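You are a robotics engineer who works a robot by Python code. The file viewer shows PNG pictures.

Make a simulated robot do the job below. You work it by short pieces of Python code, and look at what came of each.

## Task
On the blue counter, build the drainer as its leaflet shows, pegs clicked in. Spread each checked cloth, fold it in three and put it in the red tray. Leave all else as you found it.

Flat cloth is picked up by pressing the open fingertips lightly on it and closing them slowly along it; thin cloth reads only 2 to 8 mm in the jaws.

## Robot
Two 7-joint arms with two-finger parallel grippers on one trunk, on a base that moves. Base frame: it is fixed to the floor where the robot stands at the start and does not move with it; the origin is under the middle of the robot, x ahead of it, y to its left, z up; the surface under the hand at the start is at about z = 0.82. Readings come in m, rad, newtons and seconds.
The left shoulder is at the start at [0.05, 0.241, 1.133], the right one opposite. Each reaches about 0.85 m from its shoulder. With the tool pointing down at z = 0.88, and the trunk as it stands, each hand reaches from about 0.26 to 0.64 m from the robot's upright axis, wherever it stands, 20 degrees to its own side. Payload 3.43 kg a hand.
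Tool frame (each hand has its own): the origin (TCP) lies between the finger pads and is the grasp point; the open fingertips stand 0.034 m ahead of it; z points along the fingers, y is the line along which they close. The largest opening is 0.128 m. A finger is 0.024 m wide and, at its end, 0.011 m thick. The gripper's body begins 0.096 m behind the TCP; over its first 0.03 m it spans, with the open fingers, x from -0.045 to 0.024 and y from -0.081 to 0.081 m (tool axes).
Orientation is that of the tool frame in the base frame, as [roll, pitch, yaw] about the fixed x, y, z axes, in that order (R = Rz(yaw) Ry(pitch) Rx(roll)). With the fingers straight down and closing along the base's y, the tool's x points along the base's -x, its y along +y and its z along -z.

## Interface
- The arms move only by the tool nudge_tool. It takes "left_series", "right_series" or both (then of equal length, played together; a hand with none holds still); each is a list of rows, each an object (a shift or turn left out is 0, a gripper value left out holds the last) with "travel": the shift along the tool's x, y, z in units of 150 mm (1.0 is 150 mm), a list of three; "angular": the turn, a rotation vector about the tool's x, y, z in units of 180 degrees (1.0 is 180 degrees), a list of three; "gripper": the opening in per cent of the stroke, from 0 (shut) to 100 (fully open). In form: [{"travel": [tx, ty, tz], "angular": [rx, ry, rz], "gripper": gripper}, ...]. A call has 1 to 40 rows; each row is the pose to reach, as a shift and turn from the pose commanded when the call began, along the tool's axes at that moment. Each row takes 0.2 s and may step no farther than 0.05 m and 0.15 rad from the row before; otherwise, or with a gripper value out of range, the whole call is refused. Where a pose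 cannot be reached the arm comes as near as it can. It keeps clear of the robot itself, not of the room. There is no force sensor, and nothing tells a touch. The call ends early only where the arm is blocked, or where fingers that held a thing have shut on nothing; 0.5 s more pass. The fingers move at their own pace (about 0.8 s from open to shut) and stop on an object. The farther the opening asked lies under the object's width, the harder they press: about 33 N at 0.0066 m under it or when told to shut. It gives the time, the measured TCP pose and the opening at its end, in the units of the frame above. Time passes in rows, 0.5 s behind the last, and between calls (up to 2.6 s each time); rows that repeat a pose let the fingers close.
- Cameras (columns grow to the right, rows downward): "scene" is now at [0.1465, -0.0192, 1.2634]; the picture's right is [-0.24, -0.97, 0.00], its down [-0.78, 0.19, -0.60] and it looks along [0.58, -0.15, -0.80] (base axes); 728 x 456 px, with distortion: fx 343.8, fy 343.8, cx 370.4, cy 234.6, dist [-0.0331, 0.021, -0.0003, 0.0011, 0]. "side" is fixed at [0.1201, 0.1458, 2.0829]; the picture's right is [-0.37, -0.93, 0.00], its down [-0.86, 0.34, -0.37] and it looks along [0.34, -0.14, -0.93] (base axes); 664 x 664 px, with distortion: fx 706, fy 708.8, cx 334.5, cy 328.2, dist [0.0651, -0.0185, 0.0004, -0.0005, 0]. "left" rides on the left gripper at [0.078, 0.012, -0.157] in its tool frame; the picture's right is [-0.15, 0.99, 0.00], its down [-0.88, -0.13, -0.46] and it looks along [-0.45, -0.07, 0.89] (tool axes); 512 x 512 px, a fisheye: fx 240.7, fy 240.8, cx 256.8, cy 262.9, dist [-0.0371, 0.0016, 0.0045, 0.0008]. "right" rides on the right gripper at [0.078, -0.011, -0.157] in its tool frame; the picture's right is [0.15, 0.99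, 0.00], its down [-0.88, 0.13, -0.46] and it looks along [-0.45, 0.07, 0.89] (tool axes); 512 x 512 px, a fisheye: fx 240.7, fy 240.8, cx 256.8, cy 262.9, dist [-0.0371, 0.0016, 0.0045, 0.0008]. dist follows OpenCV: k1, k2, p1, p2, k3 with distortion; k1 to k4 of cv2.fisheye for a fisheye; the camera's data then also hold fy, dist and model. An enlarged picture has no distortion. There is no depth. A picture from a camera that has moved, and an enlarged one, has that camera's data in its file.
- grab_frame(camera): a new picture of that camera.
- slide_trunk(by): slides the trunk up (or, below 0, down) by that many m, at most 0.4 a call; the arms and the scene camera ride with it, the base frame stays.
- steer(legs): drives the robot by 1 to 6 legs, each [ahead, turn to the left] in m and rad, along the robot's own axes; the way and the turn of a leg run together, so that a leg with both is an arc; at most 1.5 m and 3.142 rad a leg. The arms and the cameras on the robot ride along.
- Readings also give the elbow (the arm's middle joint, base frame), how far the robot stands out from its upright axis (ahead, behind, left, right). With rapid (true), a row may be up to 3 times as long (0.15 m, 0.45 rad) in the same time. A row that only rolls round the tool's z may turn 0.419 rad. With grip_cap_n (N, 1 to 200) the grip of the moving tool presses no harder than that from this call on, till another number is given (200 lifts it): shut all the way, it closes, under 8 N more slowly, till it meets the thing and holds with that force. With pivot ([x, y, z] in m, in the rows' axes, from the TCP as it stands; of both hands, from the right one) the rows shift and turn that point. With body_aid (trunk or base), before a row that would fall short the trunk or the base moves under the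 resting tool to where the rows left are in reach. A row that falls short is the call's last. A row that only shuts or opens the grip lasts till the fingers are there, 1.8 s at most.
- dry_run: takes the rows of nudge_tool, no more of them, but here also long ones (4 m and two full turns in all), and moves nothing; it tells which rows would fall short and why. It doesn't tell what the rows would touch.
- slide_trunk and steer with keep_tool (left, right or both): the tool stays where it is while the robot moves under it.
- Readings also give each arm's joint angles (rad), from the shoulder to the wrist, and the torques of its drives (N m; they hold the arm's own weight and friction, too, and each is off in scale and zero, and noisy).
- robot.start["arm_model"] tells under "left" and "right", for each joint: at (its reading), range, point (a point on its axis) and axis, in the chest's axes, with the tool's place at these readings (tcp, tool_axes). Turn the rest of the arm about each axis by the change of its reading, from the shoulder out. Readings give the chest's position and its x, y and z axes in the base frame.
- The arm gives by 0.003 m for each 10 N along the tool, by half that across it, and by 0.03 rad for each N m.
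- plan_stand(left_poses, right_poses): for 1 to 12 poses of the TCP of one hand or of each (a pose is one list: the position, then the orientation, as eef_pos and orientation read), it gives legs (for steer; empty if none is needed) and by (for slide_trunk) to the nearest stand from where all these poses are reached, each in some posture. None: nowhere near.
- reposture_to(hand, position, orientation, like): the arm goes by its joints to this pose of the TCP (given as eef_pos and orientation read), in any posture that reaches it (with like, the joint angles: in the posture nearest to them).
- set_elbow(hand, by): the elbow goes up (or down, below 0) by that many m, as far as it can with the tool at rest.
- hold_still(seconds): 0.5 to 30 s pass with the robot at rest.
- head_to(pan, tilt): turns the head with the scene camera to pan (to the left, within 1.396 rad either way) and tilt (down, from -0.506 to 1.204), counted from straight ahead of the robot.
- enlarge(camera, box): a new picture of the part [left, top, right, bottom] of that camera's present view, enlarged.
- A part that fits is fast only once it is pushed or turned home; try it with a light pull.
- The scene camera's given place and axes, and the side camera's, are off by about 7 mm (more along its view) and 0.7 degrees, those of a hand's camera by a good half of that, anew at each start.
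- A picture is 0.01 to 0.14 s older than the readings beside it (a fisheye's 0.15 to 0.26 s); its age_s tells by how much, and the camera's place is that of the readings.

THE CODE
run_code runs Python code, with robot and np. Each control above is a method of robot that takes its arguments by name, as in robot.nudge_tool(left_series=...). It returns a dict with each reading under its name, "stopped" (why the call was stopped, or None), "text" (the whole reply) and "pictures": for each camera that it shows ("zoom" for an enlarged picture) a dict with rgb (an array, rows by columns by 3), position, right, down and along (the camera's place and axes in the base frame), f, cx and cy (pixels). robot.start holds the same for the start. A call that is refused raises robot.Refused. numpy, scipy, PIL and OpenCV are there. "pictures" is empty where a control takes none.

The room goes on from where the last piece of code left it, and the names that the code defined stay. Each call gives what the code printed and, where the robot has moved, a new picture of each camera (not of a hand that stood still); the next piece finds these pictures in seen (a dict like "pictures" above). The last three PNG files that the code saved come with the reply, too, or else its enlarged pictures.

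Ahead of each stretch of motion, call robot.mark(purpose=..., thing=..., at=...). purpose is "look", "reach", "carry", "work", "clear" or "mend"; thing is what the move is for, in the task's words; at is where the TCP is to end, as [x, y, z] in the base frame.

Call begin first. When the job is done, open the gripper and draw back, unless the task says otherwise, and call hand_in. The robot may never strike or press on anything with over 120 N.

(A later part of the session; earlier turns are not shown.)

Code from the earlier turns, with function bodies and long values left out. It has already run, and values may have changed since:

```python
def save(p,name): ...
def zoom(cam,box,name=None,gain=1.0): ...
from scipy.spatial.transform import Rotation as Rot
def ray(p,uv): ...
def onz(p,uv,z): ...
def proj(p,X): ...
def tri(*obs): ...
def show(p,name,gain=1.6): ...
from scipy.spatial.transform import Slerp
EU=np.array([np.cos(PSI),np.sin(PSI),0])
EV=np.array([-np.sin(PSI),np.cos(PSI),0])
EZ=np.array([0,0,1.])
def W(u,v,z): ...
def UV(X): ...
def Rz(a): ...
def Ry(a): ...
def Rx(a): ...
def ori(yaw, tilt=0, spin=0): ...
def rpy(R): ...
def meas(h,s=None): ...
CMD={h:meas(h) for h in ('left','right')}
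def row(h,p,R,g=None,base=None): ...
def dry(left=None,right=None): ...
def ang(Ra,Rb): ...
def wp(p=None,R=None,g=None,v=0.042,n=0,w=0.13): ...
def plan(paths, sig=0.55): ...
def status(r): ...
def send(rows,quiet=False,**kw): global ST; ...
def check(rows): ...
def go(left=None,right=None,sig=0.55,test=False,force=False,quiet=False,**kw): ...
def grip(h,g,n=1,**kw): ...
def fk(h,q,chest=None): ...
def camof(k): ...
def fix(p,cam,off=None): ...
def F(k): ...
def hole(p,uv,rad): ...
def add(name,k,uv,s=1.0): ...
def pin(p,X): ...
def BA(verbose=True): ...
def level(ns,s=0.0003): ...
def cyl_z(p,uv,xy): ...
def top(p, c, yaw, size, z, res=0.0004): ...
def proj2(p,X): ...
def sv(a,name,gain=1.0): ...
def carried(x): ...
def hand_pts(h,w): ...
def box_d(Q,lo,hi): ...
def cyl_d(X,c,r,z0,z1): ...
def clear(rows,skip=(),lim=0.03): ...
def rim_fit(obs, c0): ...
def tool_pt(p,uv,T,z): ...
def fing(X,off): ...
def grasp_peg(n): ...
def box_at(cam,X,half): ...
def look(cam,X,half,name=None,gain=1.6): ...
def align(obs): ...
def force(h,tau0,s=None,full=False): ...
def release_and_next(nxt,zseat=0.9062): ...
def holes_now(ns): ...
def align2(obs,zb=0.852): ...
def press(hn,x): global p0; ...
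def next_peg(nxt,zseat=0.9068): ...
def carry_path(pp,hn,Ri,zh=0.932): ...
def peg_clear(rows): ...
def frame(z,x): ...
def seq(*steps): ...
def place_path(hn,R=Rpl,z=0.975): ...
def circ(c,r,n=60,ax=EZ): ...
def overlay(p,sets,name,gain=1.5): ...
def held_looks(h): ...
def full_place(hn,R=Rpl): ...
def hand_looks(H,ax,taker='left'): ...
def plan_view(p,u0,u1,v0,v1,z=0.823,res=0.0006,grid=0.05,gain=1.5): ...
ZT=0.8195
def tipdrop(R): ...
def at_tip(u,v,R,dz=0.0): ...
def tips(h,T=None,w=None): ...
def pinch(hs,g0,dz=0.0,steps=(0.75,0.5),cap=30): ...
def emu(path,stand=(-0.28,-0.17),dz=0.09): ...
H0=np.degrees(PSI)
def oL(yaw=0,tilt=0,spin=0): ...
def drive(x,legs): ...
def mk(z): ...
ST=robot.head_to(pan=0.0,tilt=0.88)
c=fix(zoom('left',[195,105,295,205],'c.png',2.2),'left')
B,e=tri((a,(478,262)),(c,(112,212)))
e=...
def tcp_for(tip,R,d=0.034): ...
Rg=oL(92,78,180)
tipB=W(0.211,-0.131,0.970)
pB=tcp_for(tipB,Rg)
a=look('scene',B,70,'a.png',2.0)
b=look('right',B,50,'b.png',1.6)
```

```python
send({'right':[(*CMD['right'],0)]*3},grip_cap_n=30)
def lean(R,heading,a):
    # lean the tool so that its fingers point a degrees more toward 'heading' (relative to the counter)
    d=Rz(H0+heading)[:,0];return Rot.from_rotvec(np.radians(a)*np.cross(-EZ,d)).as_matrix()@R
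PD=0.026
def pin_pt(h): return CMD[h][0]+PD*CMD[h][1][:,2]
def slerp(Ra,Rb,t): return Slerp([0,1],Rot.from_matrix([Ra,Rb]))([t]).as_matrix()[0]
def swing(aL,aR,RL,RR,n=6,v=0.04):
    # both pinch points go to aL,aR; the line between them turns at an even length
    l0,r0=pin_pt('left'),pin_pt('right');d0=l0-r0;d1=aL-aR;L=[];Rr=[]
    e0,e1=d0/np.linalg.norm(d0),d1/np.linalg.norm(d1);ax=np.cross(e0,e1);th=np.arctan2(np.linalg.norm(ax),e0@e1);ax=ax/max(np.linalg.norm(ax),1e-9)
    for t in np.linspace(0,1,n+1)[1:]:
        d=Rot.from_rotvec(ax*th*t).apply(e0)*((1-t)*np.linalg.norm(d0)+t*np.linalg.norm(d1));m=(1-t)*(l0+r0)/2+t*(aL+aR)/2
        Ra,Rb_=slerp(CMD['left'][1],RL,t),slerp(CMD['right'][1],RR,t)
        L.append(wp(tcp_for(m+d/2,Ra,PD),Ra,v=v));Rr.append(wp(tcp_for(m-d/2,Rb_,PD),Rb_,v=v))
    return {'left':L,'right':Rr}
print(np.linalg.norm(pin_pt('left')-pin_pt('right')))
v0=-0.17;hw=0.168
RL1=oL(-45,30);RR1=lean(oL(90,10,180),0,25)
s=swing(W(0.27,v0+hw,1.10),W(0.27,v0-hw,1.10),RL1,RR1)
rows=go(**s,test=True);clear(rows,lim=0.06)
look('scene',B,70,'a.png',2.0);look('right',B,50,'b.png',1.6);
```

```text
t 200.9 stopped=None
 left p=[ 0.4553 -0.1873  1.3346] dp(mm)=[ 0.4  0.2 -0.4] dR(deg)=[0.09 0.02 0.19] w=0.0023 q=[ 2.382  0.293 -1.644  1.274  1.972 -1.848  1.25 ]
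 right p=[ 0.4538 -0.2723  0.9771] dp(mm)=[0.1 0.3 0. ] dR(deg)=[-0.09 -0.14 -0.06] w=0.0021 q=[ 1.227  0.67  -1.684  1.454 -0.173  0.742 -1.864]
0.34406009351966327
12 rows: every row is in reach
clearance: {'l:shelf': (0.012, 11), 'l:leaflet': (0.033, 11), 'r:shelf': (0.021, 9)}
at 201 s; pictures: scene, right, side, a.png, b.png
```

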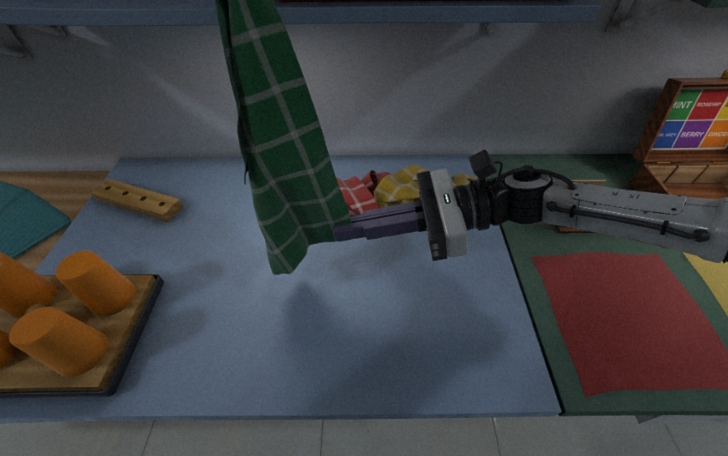

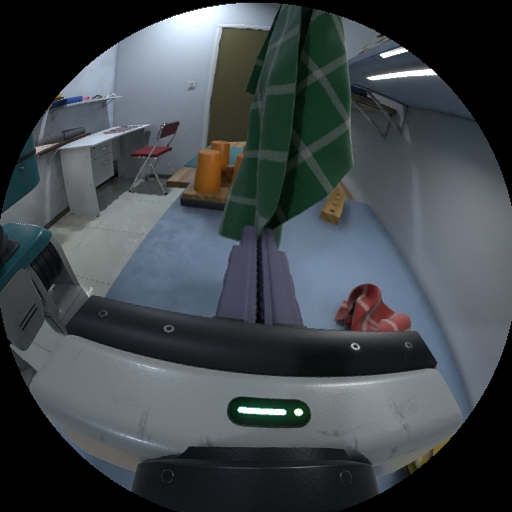

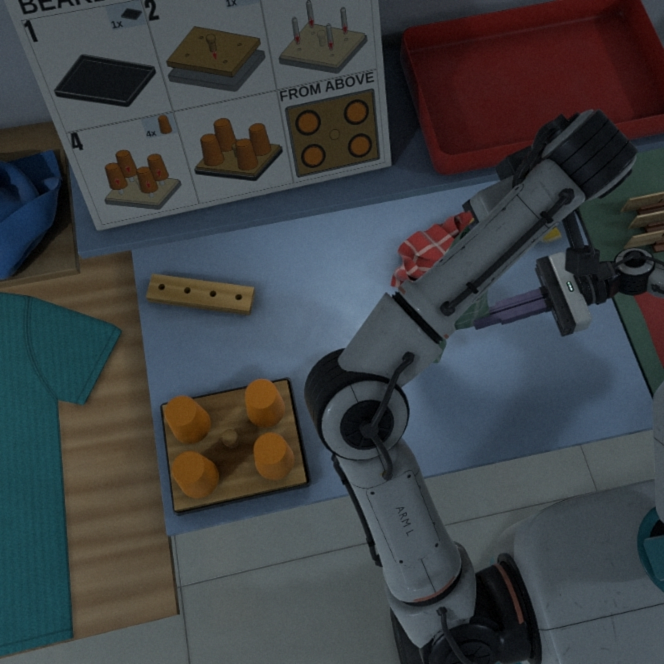

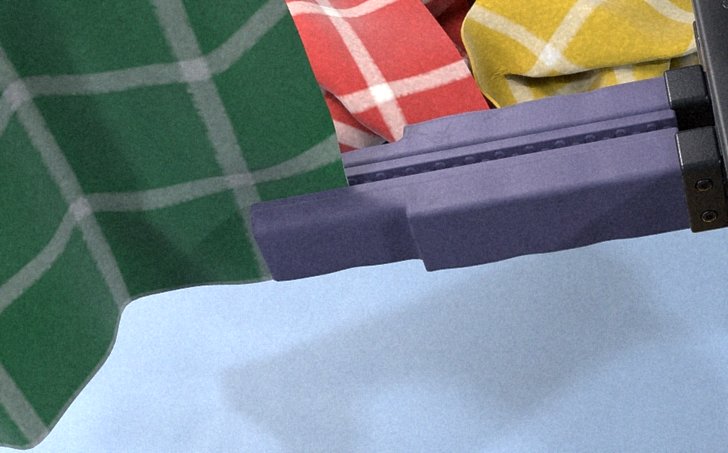

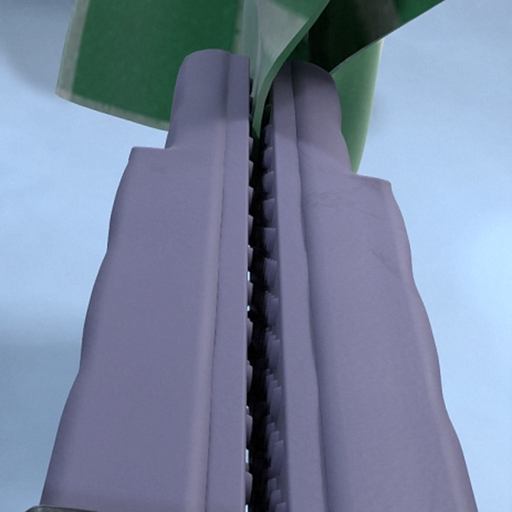

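```python
RL1=oL(-35,48);RR1=lean(oL(90,10,180),0,42)
s=swing(W(0.275,v0+hw,1.075),W(0.275,v0-hw,1.075),RL1,RR1,v=0.03)
rows=go(**s,test=True);clear(rows,lim=0.08)
```

```text
13 rows: every row is in reach
clearance: {'l:shelf': (0.053, 12), 'r:shelf': (0.055, 10)}
at 201 s; pictures: scene, side
```

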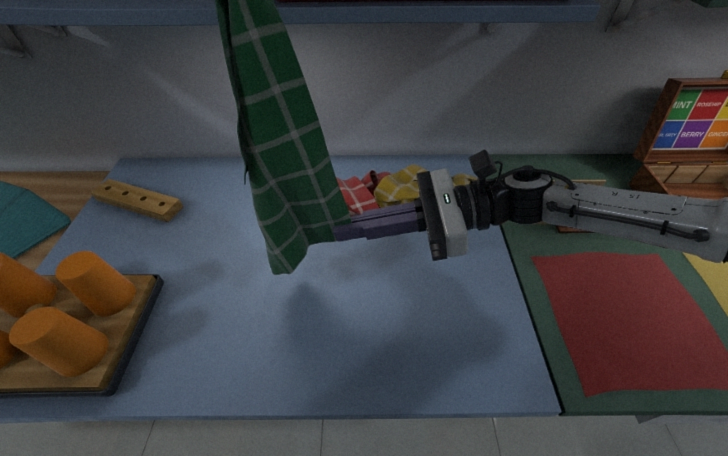

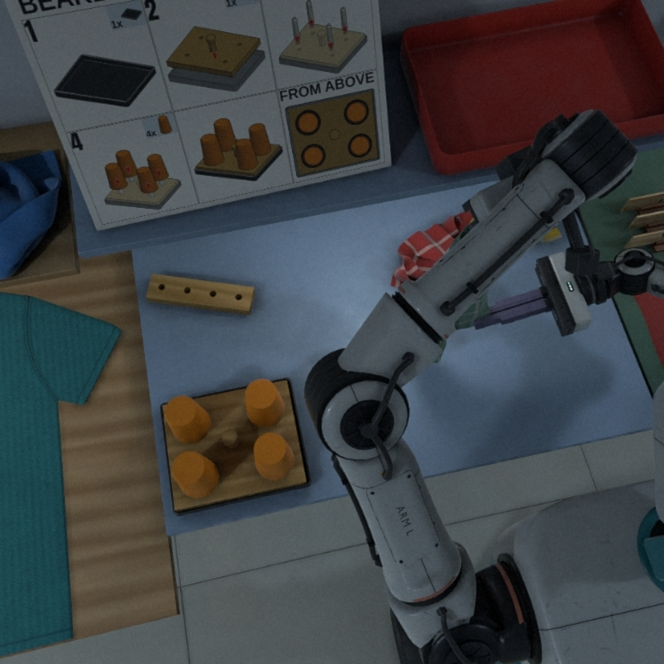

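```python
robot.mark(purpose='work',thing='green checked cloth',at=s['left'][-1]['p'].tolist())
go(**s,sig=0.9)
```

```text
t 204.2 stopped=None
 left p=[ 0.5278 -0.1088  1.0918] dp(mm)=[ 0.4 -0.  -0.6] dR(deg)=[-0.09 -0.01  0.06] w=0.0023 q=[ 1.834  1.136 -1.787  2.091  1.323 -0.757  0.489]
 right p=[ 0.4711 -0.4557  1.093 ] dp(mm)=[ 0.3  0.1 -1. ] dR(deg)=[ 0.09 -0.06  0.21] w=0.0021 q=[ 2.381  0.754 -2.375  2.145 -1.974  0.747 -0.072]
at 204 s; pictures: scene, right, left, side
```

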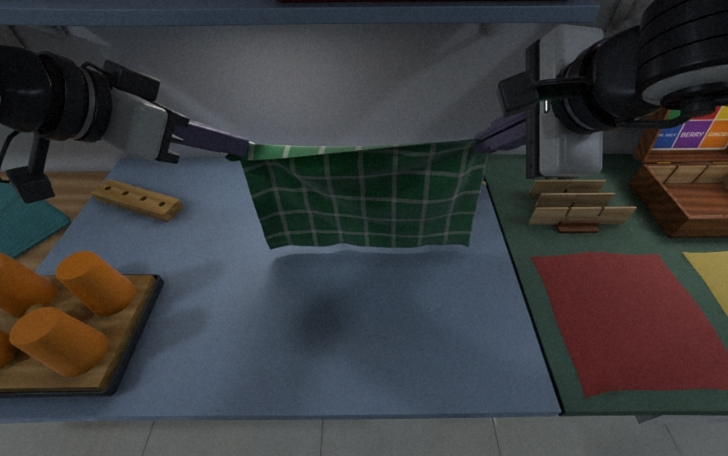

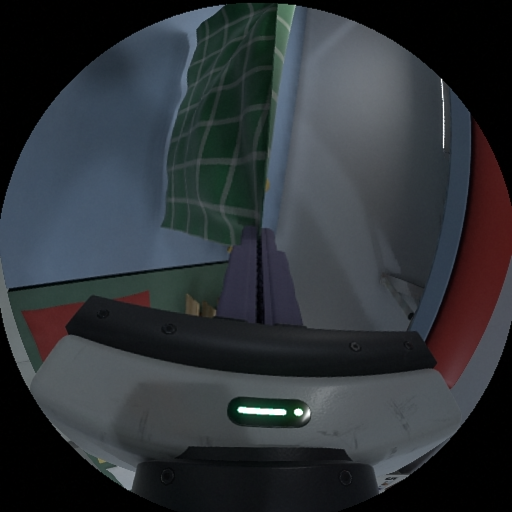

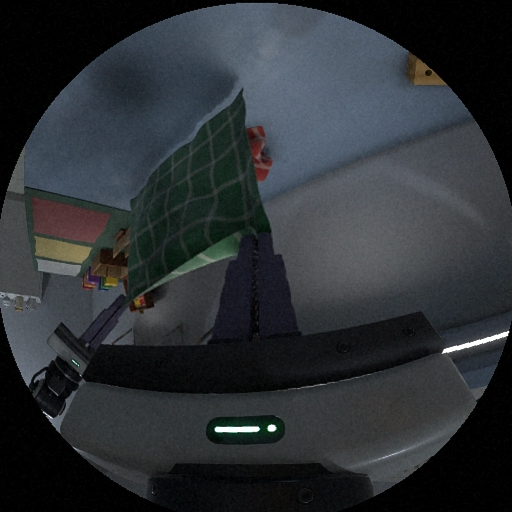

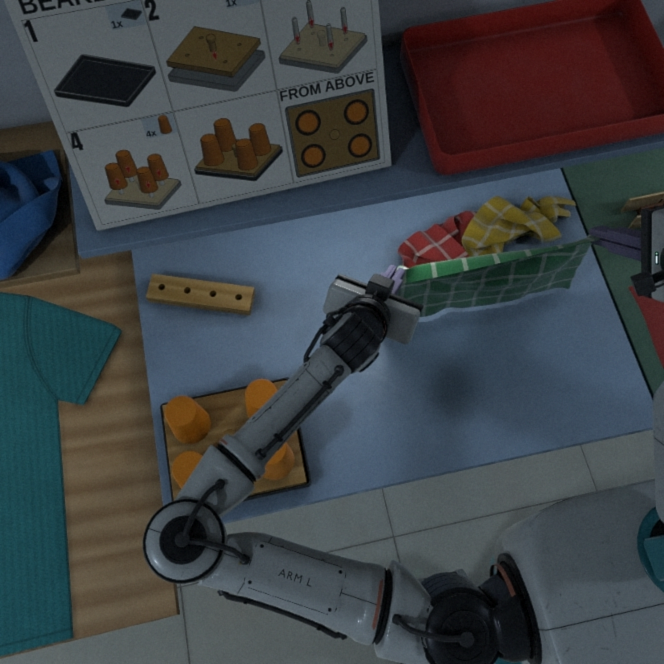

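```python
def cams(): return {k:fix(robot.grab_frame(camera=k)['pictures'][k],k) for k in('scene','left','right','side')}
K={k:fix(v,k) for k,v in seen.items()}
print(UV(tri((K['scene'],(269,250)),(K['left'],(243,88)))[0]),UV(tri((K['scene'],(469,247)),(K['right'],(161,226)))[0]))
RL2=oL(-55,25);RR2=lean(oL(90,15,180),0,12)
def lay(u_end=0.055,z_end=0.8295,hw=0.169,n=6):
    l0,r0=UV(pin_pt('left')),UV(pin_pt('right'));L=[];Rr=[]
    for t in np.linspace(0,1,n+1)[1:]:
        u=l0[0]+(u_end-l0[0])*t;z=l0[2]+(z_end+0.008-l0[2])*min(1,t/0.93)
        if t==1: z=z_end+0.003
        Ra,Rb_=slerp(CMD['left'][1],RL2,t),slerp(CMD['right'][1],RR2,t)
        L.append(wp(tcp_for(W(u,v0+hw,z),Ra,PD),Ra,v=0.025));Rr.append(wp(tcp_for(W(u,v0-hw,z),Rb_,PD),Rb_,v=0.025))
    return {'left':L,'right':Rr}
s=lay(z_end=0.834);rows=go(**s,test=True);clear(rows,lim=0.06)
```

```text
[0.274  0.0076 0.8454] [ 0.2872 -0.3678  0.8317]
15 rows: every row is in reach
clearance: {'l:counter': (0.005, 14), 'l:shelf': (0.057, 0), 'r:counter': (0.004, 14)}
at 207 s; pictures: scene, side
```

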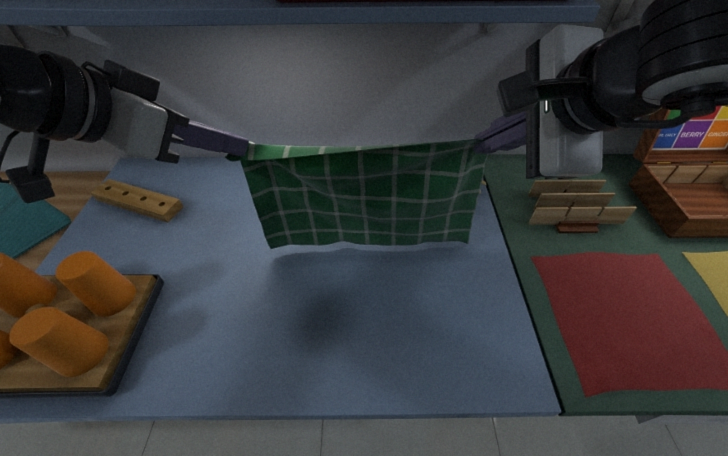

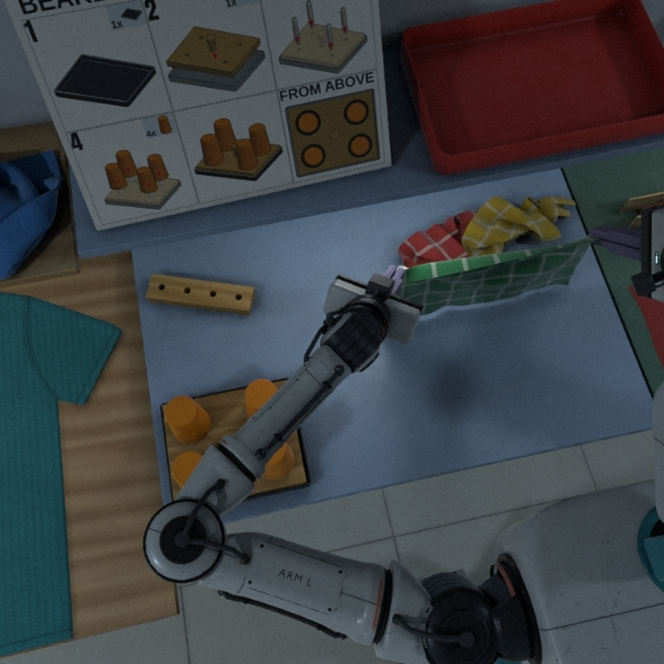

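```python
def lay(u_start=0.298,z_start=1.066,u_end=0.055,z_end=0.837,hw=0.169,n=6,RL2=RL2,RR2=RR2):
    L=[wp(tcp_for(W(u_start,v0+hw,z_start),CMD['left'][1],PD),v=0.02)];Rr=[wp(tcp_for(W(u_start,v0-hw,z_start),CMD['right'][1],PD),v=0.02)]
    for t in np.linspace(0,1,n+1)[1:]:
        u=u_start+(u_end-u_start)*t;z=z_start+(z_end-z_start)*min(1,t/0.97)
        Ra,Rb_=slerp(CMD['left'][1],RL2,t),slerp(CMD['right'][1],RR2,t)
        L.append(wp(tcp_for(W(u,v0+hw,z),Ra,PD),Ra,v=0.025));Rr.append(wp(tcp_for(W(u,v0-hw,z),Rb_,PD),Rb_,v=0.025))
    return {'left':L,'right':Rr}
s=lay();rows=go(**s,test=True);clear(rows,lim=0.06)
robot.mark(purpose='work',thing='green checked cloth',at=s['left'][-1]['p'].tolist())
go(**s)
look('left',pin_pt('left'),70,'a.png',2);look('right',pin_pt('right'),70,'b.png',1.5);
sv(plan_view(look('scene',W(0.16,v0,0.82),190),-0.02,0.36,-0.42,0.08),'c.png')
```

```text
16 rows: every row is in reach
clearance: {'l:counter': (0.005, 15), 'l:shelf': (0.041, 1), 'r:counter': (0.004, 15), 'r:shelf': (0.046, 1)}
t 210.5 stopped=None
 left p=[ 0.3189 -0.0776  0.8607] dp(mm)=[-0.4 -0.8  0.1] dR(deg)=[-0.23 -0.02  0.21] w=0.0021 q=[ 1.456  1.197 -2.115  2.395  0.822 -0.777  0.482]
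 right p=[ 0.2653 -0.4258  0.8628] dp(mm)=[0.5 0.5 1.2] dR(deg)=[ 0.03 -0.28  0.19] w=0.0021 q=[ 1.562  1.047 -2.173  2.389 -2.264  0.892 -0.045]
at 210 s; pictures: scene, right, left, side, a.png, b.png, c.png
```

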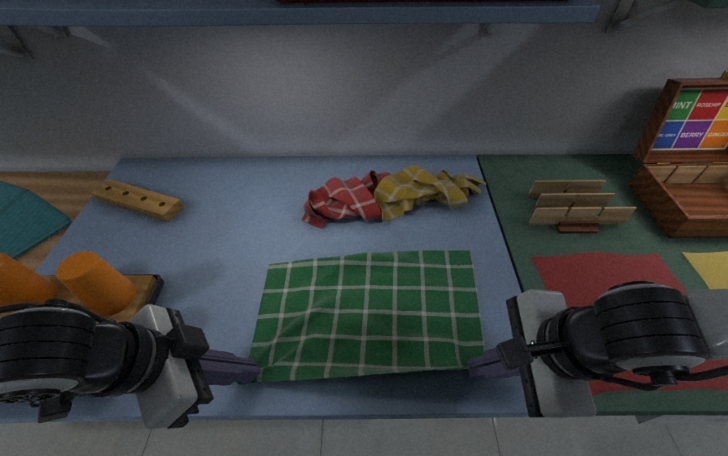

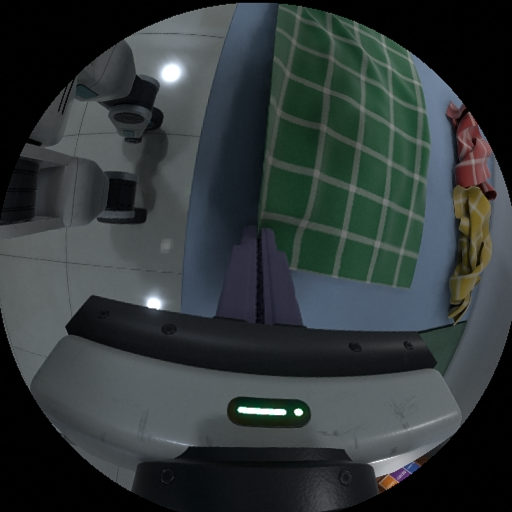

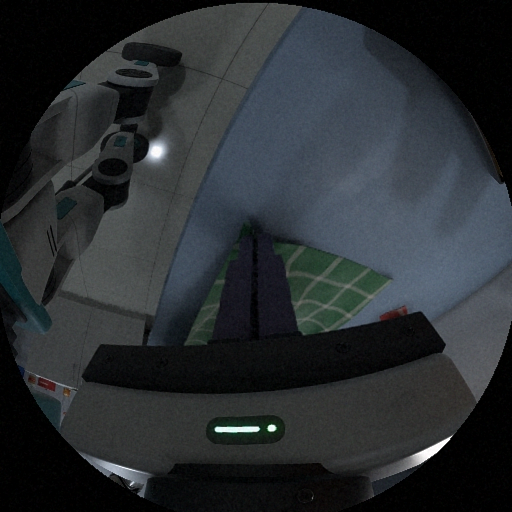

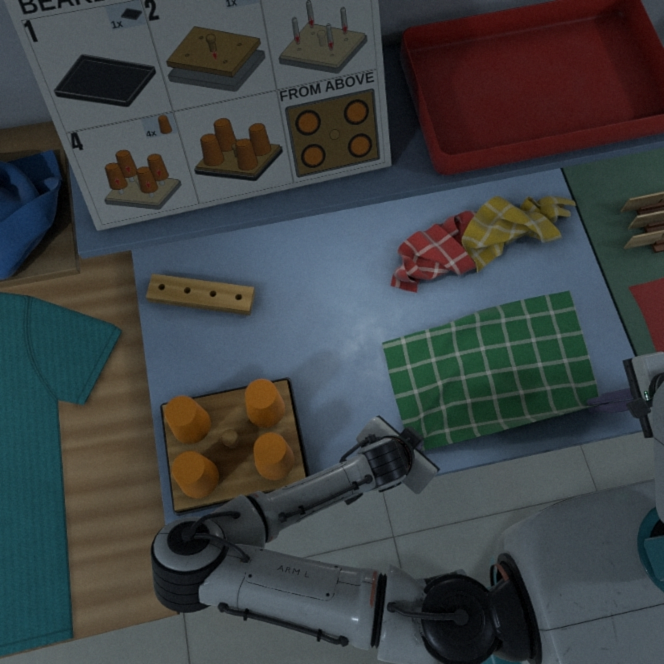

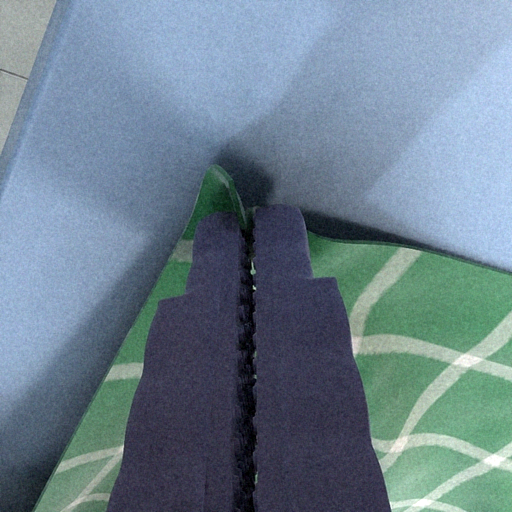

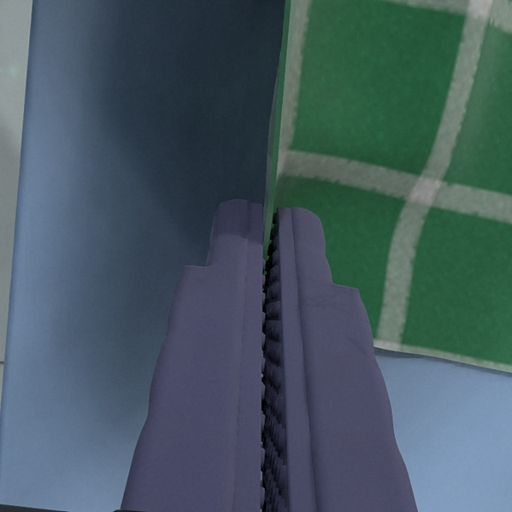

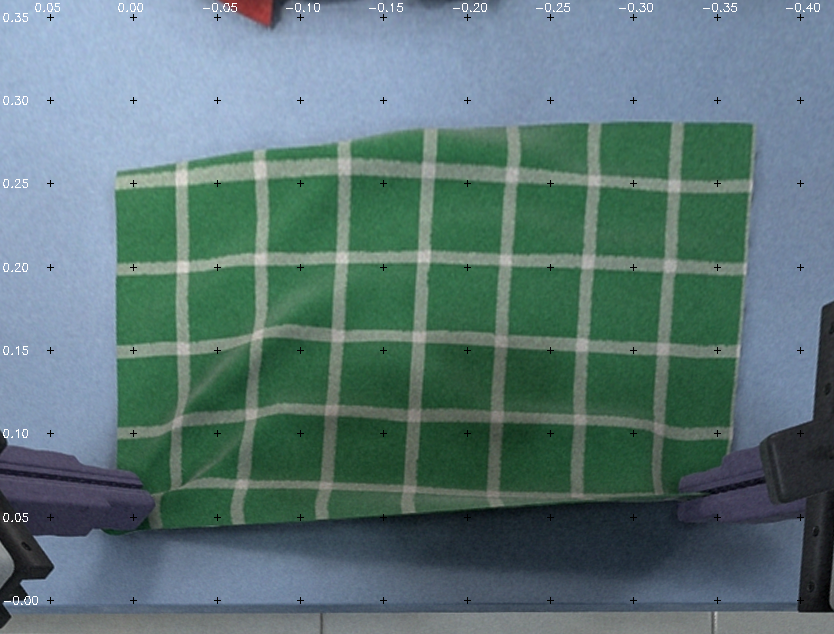

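```python
def tipw(u,v,R,dz=0.0): return W(u,v,ZT+0.0025+dz)-tipdrop(R)
def roll(R,a): return lean(R,90,a)   # fingers point a degrees toward the left (+v)
for name,RLf,RRn in (('A',oL(0,0),oL(0,6)),('A2',oL(-15,0),oL(15,8)),('B',oL(180,0),oL(0,0,180))):
    for rl in (30,):
        s0={'left':[wp(CMD['left'][0]+[0,0,0.06]),wp(tipw(0.24,-0.005,RLf,0.06),RLf),wp(tipw(0.24,-0.005,RLf))],'right':[wp(CMD['right'][0]+[0,0,0.06]),wp(tipw(0.055,-0.015,RRn,0.06),RRn),wp(tipw(0.055,-0.015,RRn))]}
        s1={'left':[wp(tipw(0.24,-0.11,RLf,0.08),roll(RLf,rl/3)),wp(tipw(0.24,-0.22,roll(RLf,rl/3),0.01),roll(RLf,rl/3))],'right':[wp(tipw(0.055,-0.11,RRn,0.08),roll(RRn,rl/2)),wp(tipw(0.055,-0.22,roll(RRn,rl),0.01),roll(RRn,rl))]}
        A=seq(s0,s1);print(name,check(A));clear(A,lim=0.05)
```

```text
A every row is in reach
clearance: {'l:counter': (0.002, 16), 'r:counter': (0.002, 16), 'b:hands': (-0.024, 12)}
A2 every row is in reach
clearance: {'l:counter': (0.002, 18), 'r:counter': (0.001, 18), 'b:hands': (0.014, 10)}
B every row is in reach
clearance: {'l:counter': (0.002, 21), 'l:shelf': (0.038, 25), 'r:counter': (0.002, 21), 'b:hands': (0.012, 18)}
at 210 s; pictures: scene, side
```

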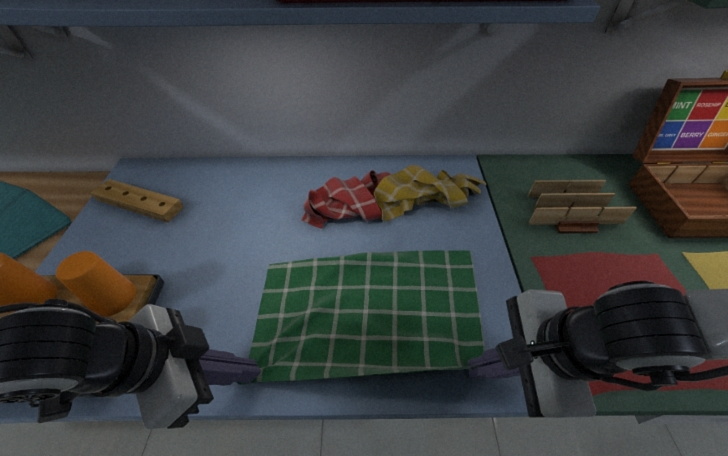

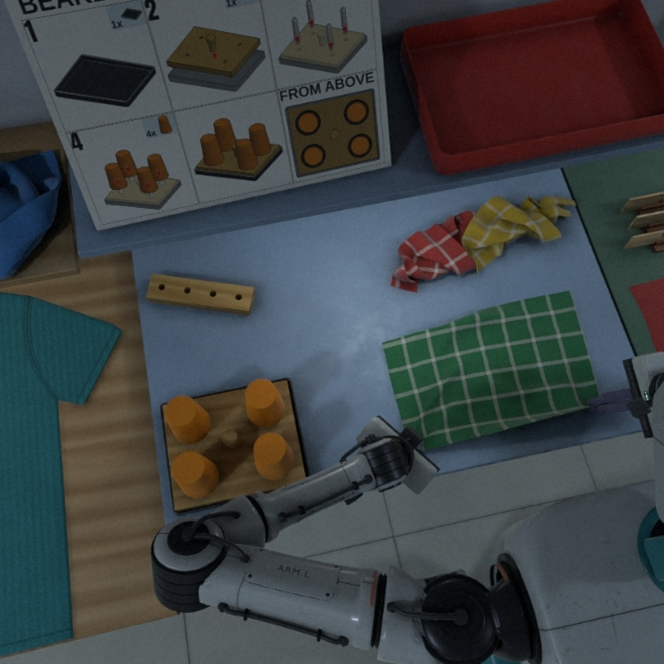

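```python
pl,pr=CMD['left'][0].copy(),CMD['right'][0].copy()
robot.mark(purpose='clear',thing='green checked cloth',at=(pl+[0,0,0.06]).tolist())
go(left=[wp(g=24,n=2.5),wp(pl+[0,0,0.02]+0.005*EV,v=0.015),wp(pl+[0,0,0.07]+0.02*EU+0.01*EV,v=0.03)],
   right=[wp(g=24,n=2.5),wp(pr+[0,0,0.02]-0.015*EU-0.01*EV,v=0.015),wp(pr+[0,0,0.08]-0.005*EU,v=0.03)])
def cloth_views(c=(0.16,-0.17),ext=(-0.02,0.36,-0.42,0.08)):
    global a,b
    a=look('scene',W(*c,0.82),190);b=look('side',W(*c,0.82),140)
    sv(plan_view(a,*ext,z=0.821),'a.png');sv(plan_view(b,*ext,z=0.821),'b.png')
cloth_views()
```

```text
t 213.3 stopped=None
 left p=[ 0.3413 -0.0701  0.9304] dp(mm)=[ 0.6 -0.1 -0.2] dR(deg)=[ 0.03 -0.01  0.14] w=0.0312 q=[ 1.656  1.286 -2.011  2.438  1.19  -0.901  0.274]
 right p=[ 0.2614 -0.4258  0.9412] dp(mm)=[ 1.6 -0.3 -0.4] dR(deg)=[0.08 0.22 0.2 ] w=0.0310 q=[ 1.794  1.127 -2.086  2.51  -1.941  1.018 -0.147]
at 213 s; pictures: scene, right, left, side, a.png, b.png
```

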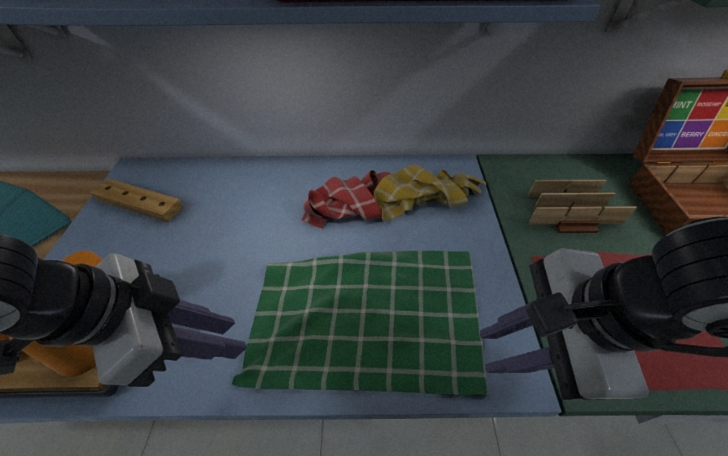

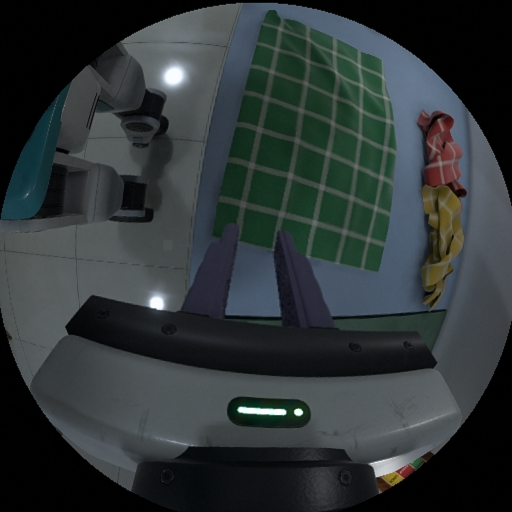

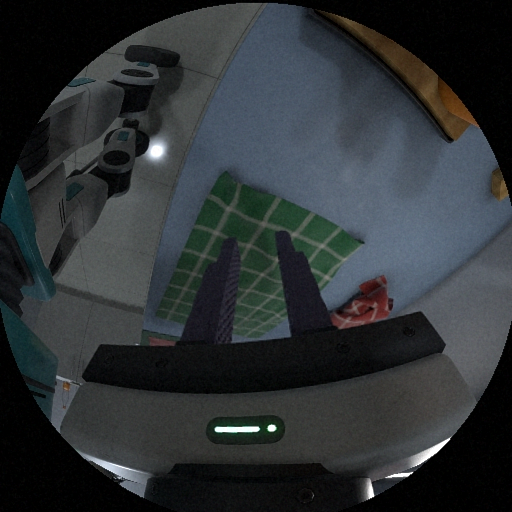

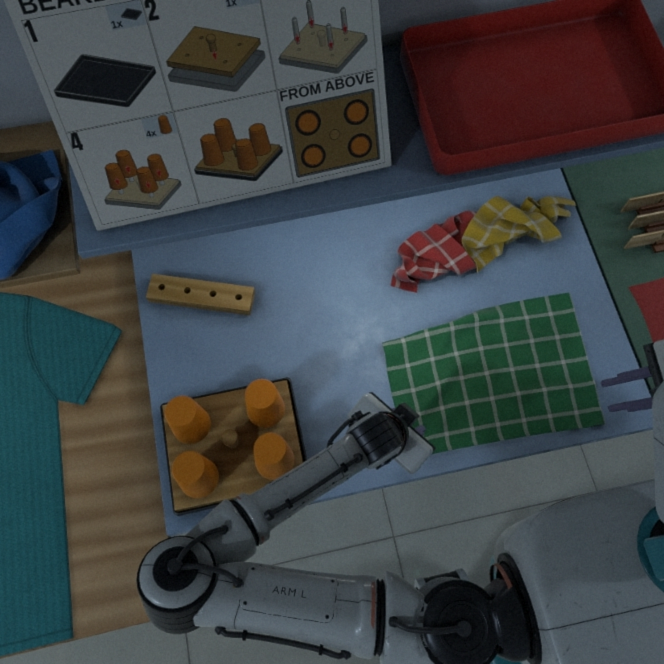

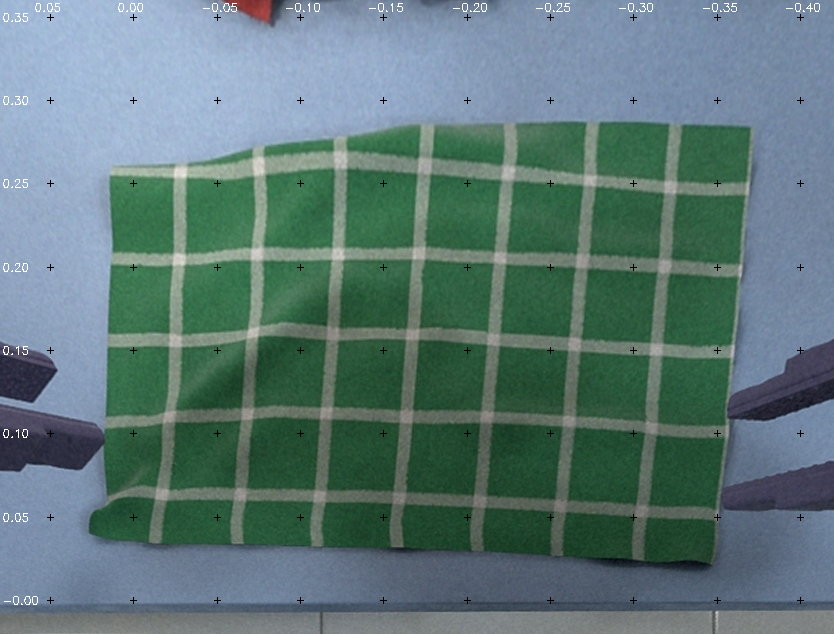

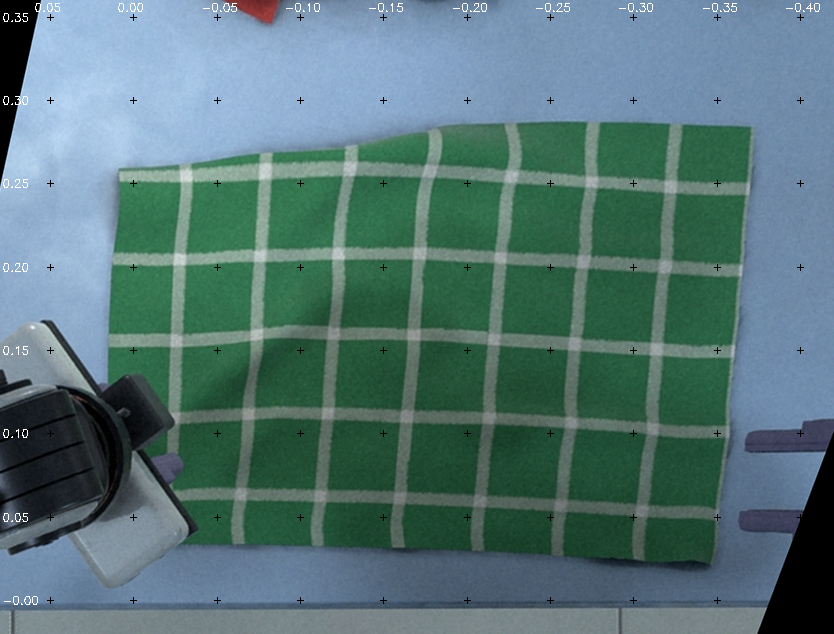

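```python
RLf,RRn=oL(-15,0),oL(12,8)
qL,qR=(0.241,0.011-0.018),(0.057,0.019-0.018)
s0={'left':[wp(tipw(0.20,0.02,RLf,0.07),RLf,g=24),wp(tipw(*qL,RLf,0.045),RLf),wp(tipw(*qL,RLf,0.015),v=0.02)],
    'right':[wp(tipw(0.065,-0.2,RRn,0.07),slerp(CMD['right'][1],RRn,0.6),g=24),wp(tipw(*qR,RRn,0.05),RRn),wp(tipw(*qR,RRn,0.015),v=0.02)]}
rows=go(**s0,test=True);clear(rows,lim=0.06)
robot.mark(purpose='reach',thing='green checked cloth',at=tipw(*qL,RLf).tolist())
go(**s0)
def tip_looks(tg):
    for (h,(p,R)),n in zip(tg.items(),('a.png','b.png')):
        overlay(look(h,p+0.034*R[:,2],55),[tips(h,(p,R))],n,2.0 if h=='left' else 1.5)
tip_looks({'left':(tipw(*qL,RLf),RLf),'right':(tipw(*qR,RRn),RRn)})
```

```text
18 rows: right hand would fall short: row 17, 18 (row 17: the arm would meet the robot's body; short by 0.01 m and 0.0 rad; no clear posture reaches the last pose from here; it does with the tool turned by [0.175, 0.192, 0.017] rad about the base axes; with body_aid the robot looks for a place from which the rows are in reach)
clearance: {'l:counter': (0.017, 17), 'r:counter': (0.016, 17), 'b:hands': (0.02, 12)}
Traceback (most recent call last):
  File "code85", line 7, in <module>
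    go(**s0)
    ~~^^^^^^
  File "code12", line 64, in go
    if 'every row is in reach' not in t and not force: raise RuntimeError(t)
                                                       ^^^^^^^^^^^^^^^^^^^^^
RuntimeError: right hand would fall short: row 17, 18 (row 17: the arm would meet the robot's body; short by 0.01 m and 0.0 rad; no clear posture reaches the last pose from here; it does with the tool turned by [0.175, 0.192, 0.017] rad about the base axes; with body_aid the robot looks for a place from which the rows are in reach)
at 213 s; pictures: scene, side
```

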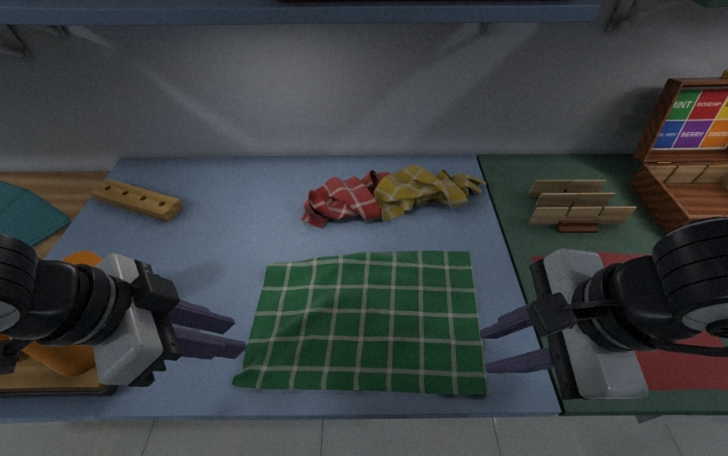

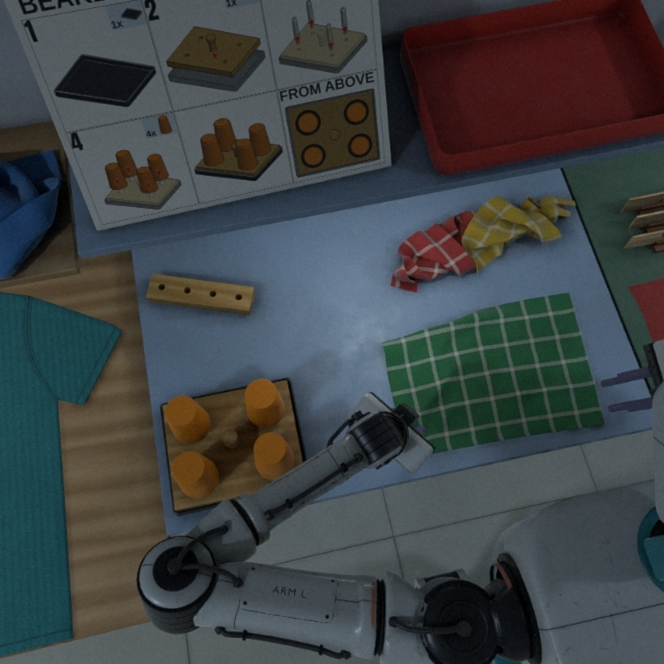

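```python
for yw,tl in ((25,12),(35,12),(35,18),(20,5),(45,15)):
    RRn=oL(yw,tl)
    s0={'left':[wp(tipw(0.20,0.02,RLf,0.07),RLf,g=24),wp(tipw(*qL,RLf,0.045),RLf),wp(tipw(*qL,RLf,0.015),v=0.02)],
    'right':[wp(tipw(0.065,-0.2,RRn,0.07),slerp(CMD['right'][1],RRn,0.6),g=24),wp(tipw(*qR,RRn,0.05),RRn),wp(tipw(*qR,RRn,0.015),v=0.02)]}
    A=seq(s0,{'right':[wp(tipw(qR[0]-0.005,qR[1]+0.008,RRn,-0.003))]});print(yw,tl,check(A)[:130]);clear(A,lim=0.06)
```

```text
25 12 every row is in reach
clearance: {'l:counter': (0.017, 18), 'r:counter': (-0.002, 21), 'b:hands': (0.044, 13)}
35 12 every row is in reach
clearance: {'l:counter': (0.017, 20), 'r:counter': (-0.002, 23), 'b:hands': (0.048, 19)}
35 18 every row is in reach
clearance: {'l:counter': (0.017, 20), 'r:counter': (-0.002, 23)}
20 5 right hand would fall short: row 18, 19, 20, 21, 22 (row 18: the arm would meet the robot's body; short by 0.008 m and 0.0 rad; no
clearance: {'l:counter': (0.017, 18), 'r:counter': (-0.001, 21), 'b:hands': (0.017, 13)}
45 15 every row is in reach
clearance: {'l:counter': (0.017, 21), 'r:counter': (-0.002, 24), 'b:hands': (0.05, 17)}
at 213 s; pictures: scene, side
```

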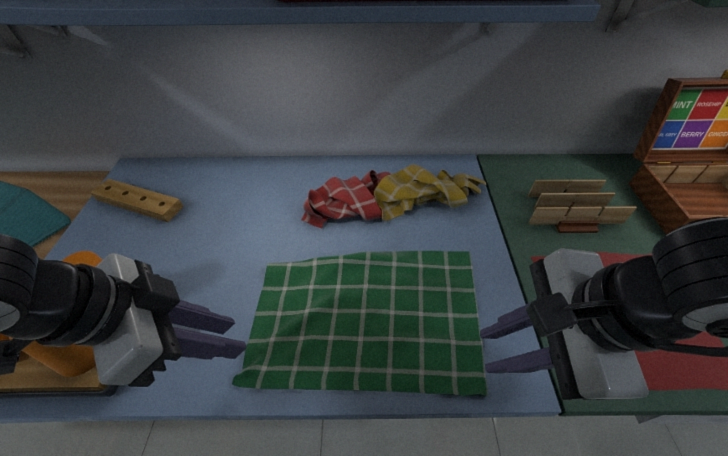

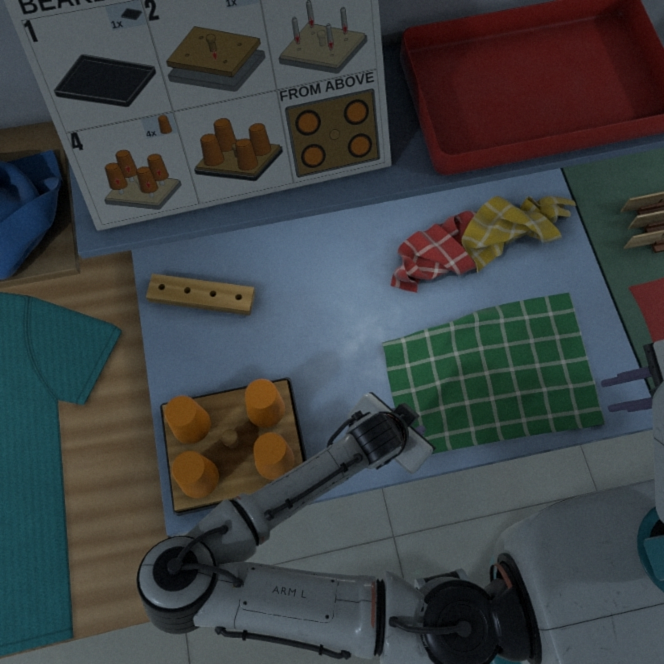

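```python
def tipdrop(R):
    c=[R@np.array([x,0,0.030]) for x in(-0.008,0.008)];k=min(c,key=lambda v:v[2]);m=(c[0]+c[1])/2
    t=np.clip(np.degrees(np.arcsin(abs(R[2,0])))/25,0,1);o=m+(k-m)*t;o[2]=k[2]-0.004;return o
RRn=oL(25,12);qR=(0.057,0.0)
s0={'left':[wp(tipw(0.20,0.02,RLf,0.07),RLf,g=24),wp(tipw(*qL,RLf,0.045),RLf),wp(tipw(*qL,RLf,0.015),v=0.02)],
    'right':[wp(tipw(0.065,-0.2,RRn,0.07),slerp(CMD['right'][1],RRn,0.6),g=24),wp(tipw(*qR,RRn,0.05),RRn),wp(tipw(*qR,RRn,0.015),v=0.02)]}
robot.mark(purpose='reach',thing='green checked cloth',at=tipw(*qL,RLf).tolist())
go(**s0)
def tip_looks(tg):
    for (h,(p,R)),n in zip(tg.items(),('a.png','b.png')):
        overlay(look(h,p+0.034*R[:,2],55),[tips(h,(p,R))],n,2.0 if h=='left' else 1.5)
tip_looks({'left':(tipw(*qL,RLf),RLf),'right':(tipw(*qR,RRn),RRn)})
```

```text
t 218.6 stopped=None
 left p=[ 0.5073 -0.1218  0.8702] dp(mm)=[ 0.4  0.  -0.8] dR(deg)=[-0.14  0.19 -0.05] w=0.0312 q=[ 1.566  0.517 -1.941  1.449  1.616 -1.199  0.66 ]
 right p=[ 0.3234 -0.0866  0.8714] dp(mm)=[-0.5  0.  -0.6] dR(deg)=[-0.18 -0.09  0.03] w=0.0310 q=[ 1.309 -0.267 -1.751  1.508 -2.026  1.415 -1.733]
at 219 s; pictures: scene, right, left, side, a.png, b.png
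```

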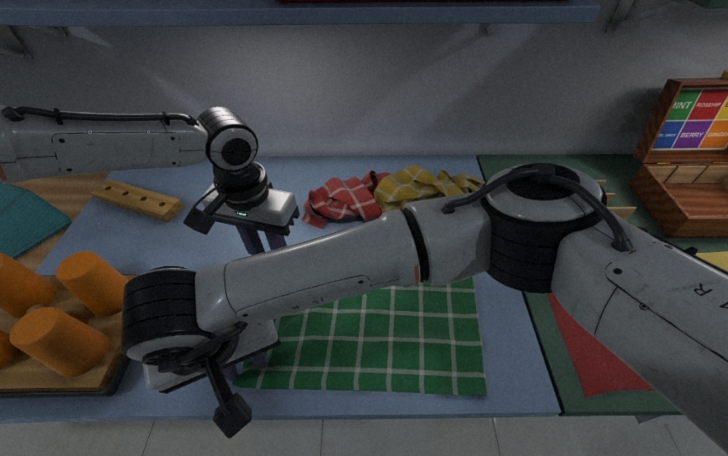

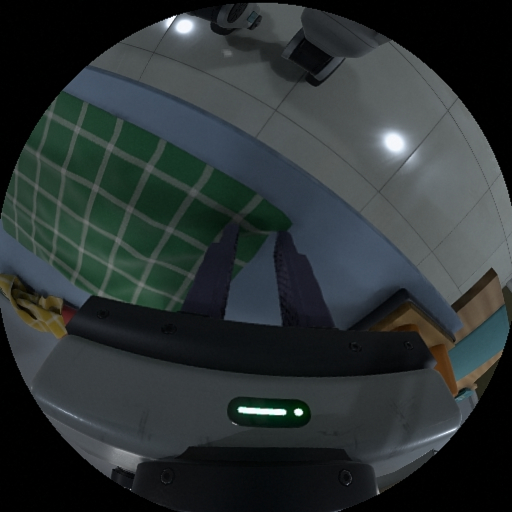

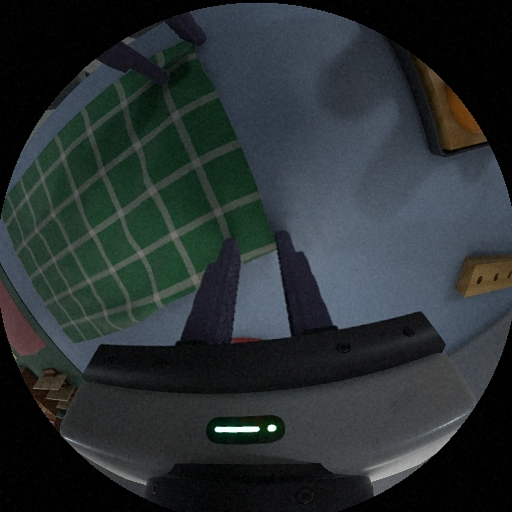

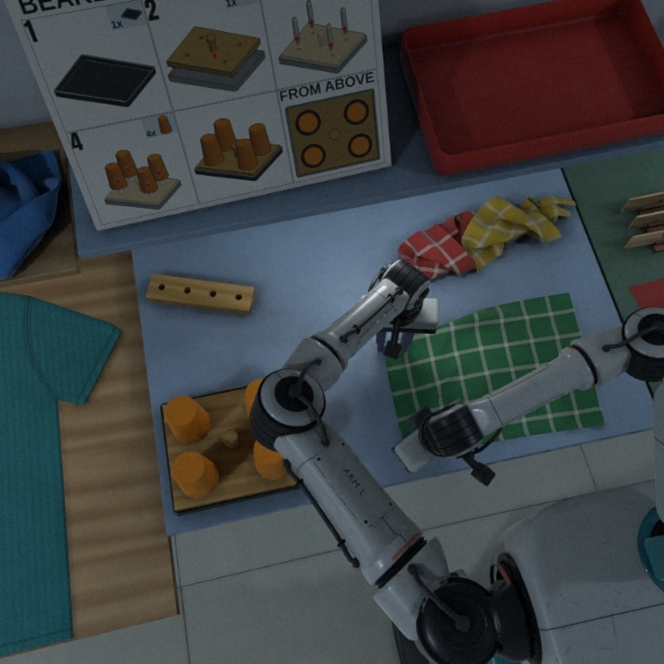

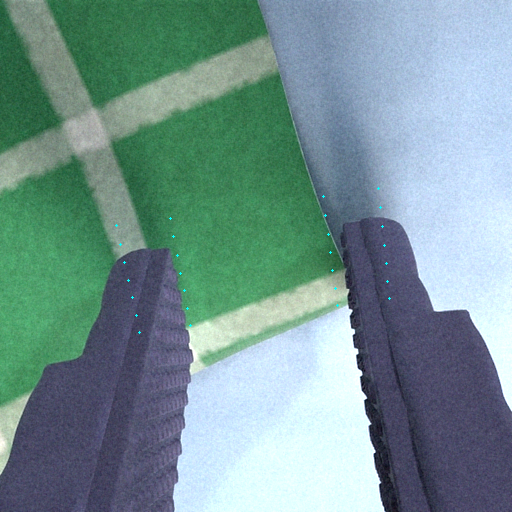

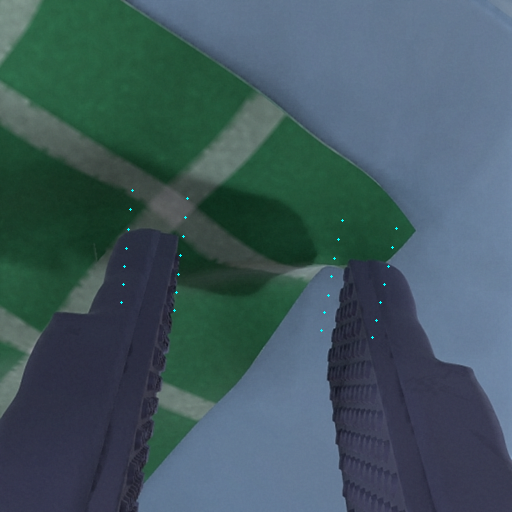

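```python
qL=(0.241,-0.013);qR=(0.052,-0.003)
tauL,tauR=ST['left_joint torques'],ST['right_joint torques']
go(left=[wp(tipw(*qL,RLf,0.005),v=0.012),wp(tipw(*qL,RLf,-0.0015),v=0.006)],right=[wp(tipw(*qR,RRn,0.005),v=0.012),wp(tipw(*qR,RRn,-0.0015),v=0.006)])
print(force('left',tauL),force('right',tauR))
robot.mark(purpose='work',thing='green checked cloth',at=CMD['left'][0].tolist())
pinch(['left','right'],24,0.0,steps=(0.75,0.5))
look('left',pin_pt('left'),55,'a.png',2);look('right',pin_pt('right'),55,'b.png',1.5);sv(plan_view(look('side',W(0.16,v0,0.82),140),-0.02,0.36,-0.42,0.08,z=0.821),'c.png')
```

```text
t 219.7 stopped=None
 left p=[ 0.5067 -0.1283  0.8565] dp(mm)=[ 0.7 -0.6  2. ] dR(deg)=[-0.13 -0.07 -0.05] w=0.0312 q=[ 1.534  0.492 -1.943  1.422  1.599 -1.178  0.667]
 right p=[ 0.3182 -0.0888  0.8577] dp(mm)=[-0.3  0.   2.2] dR(deg)=[-0.03 -0.22 -0.06] w=0.0310 q=[ 1.286 -0.262 -1.78   1.515 -2.053  1.395 -1.714]
[ 0.2052 -0.6978 -4.4437] [-0.7318  0.0433 -5.1885]
t 222.5 stopped=None
 left p=[ 0.5067 -0.1284  0.8566] dp(mm)=[ 0.7 -0.7  2.1] dR(deg)=[-0.13 -0.07  0.12] w=0.0015 q=[ 1.534  0.494 -1.941  1.426  1.595 -1.18   0.672]
 right p=[ 0.3182 -0.0887  0.8578] dp(mm)=[-0.3  0.1  2.3] dR(deg)=[ 0.14 -0.17  0.26] w=0.0021 q=[ 1.288 -0.258 -1.78   1.518 -2.051  1.389 -1.721]
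at 223 s; pictures: scene, right, left, side, a.png, b.png, c.png
```

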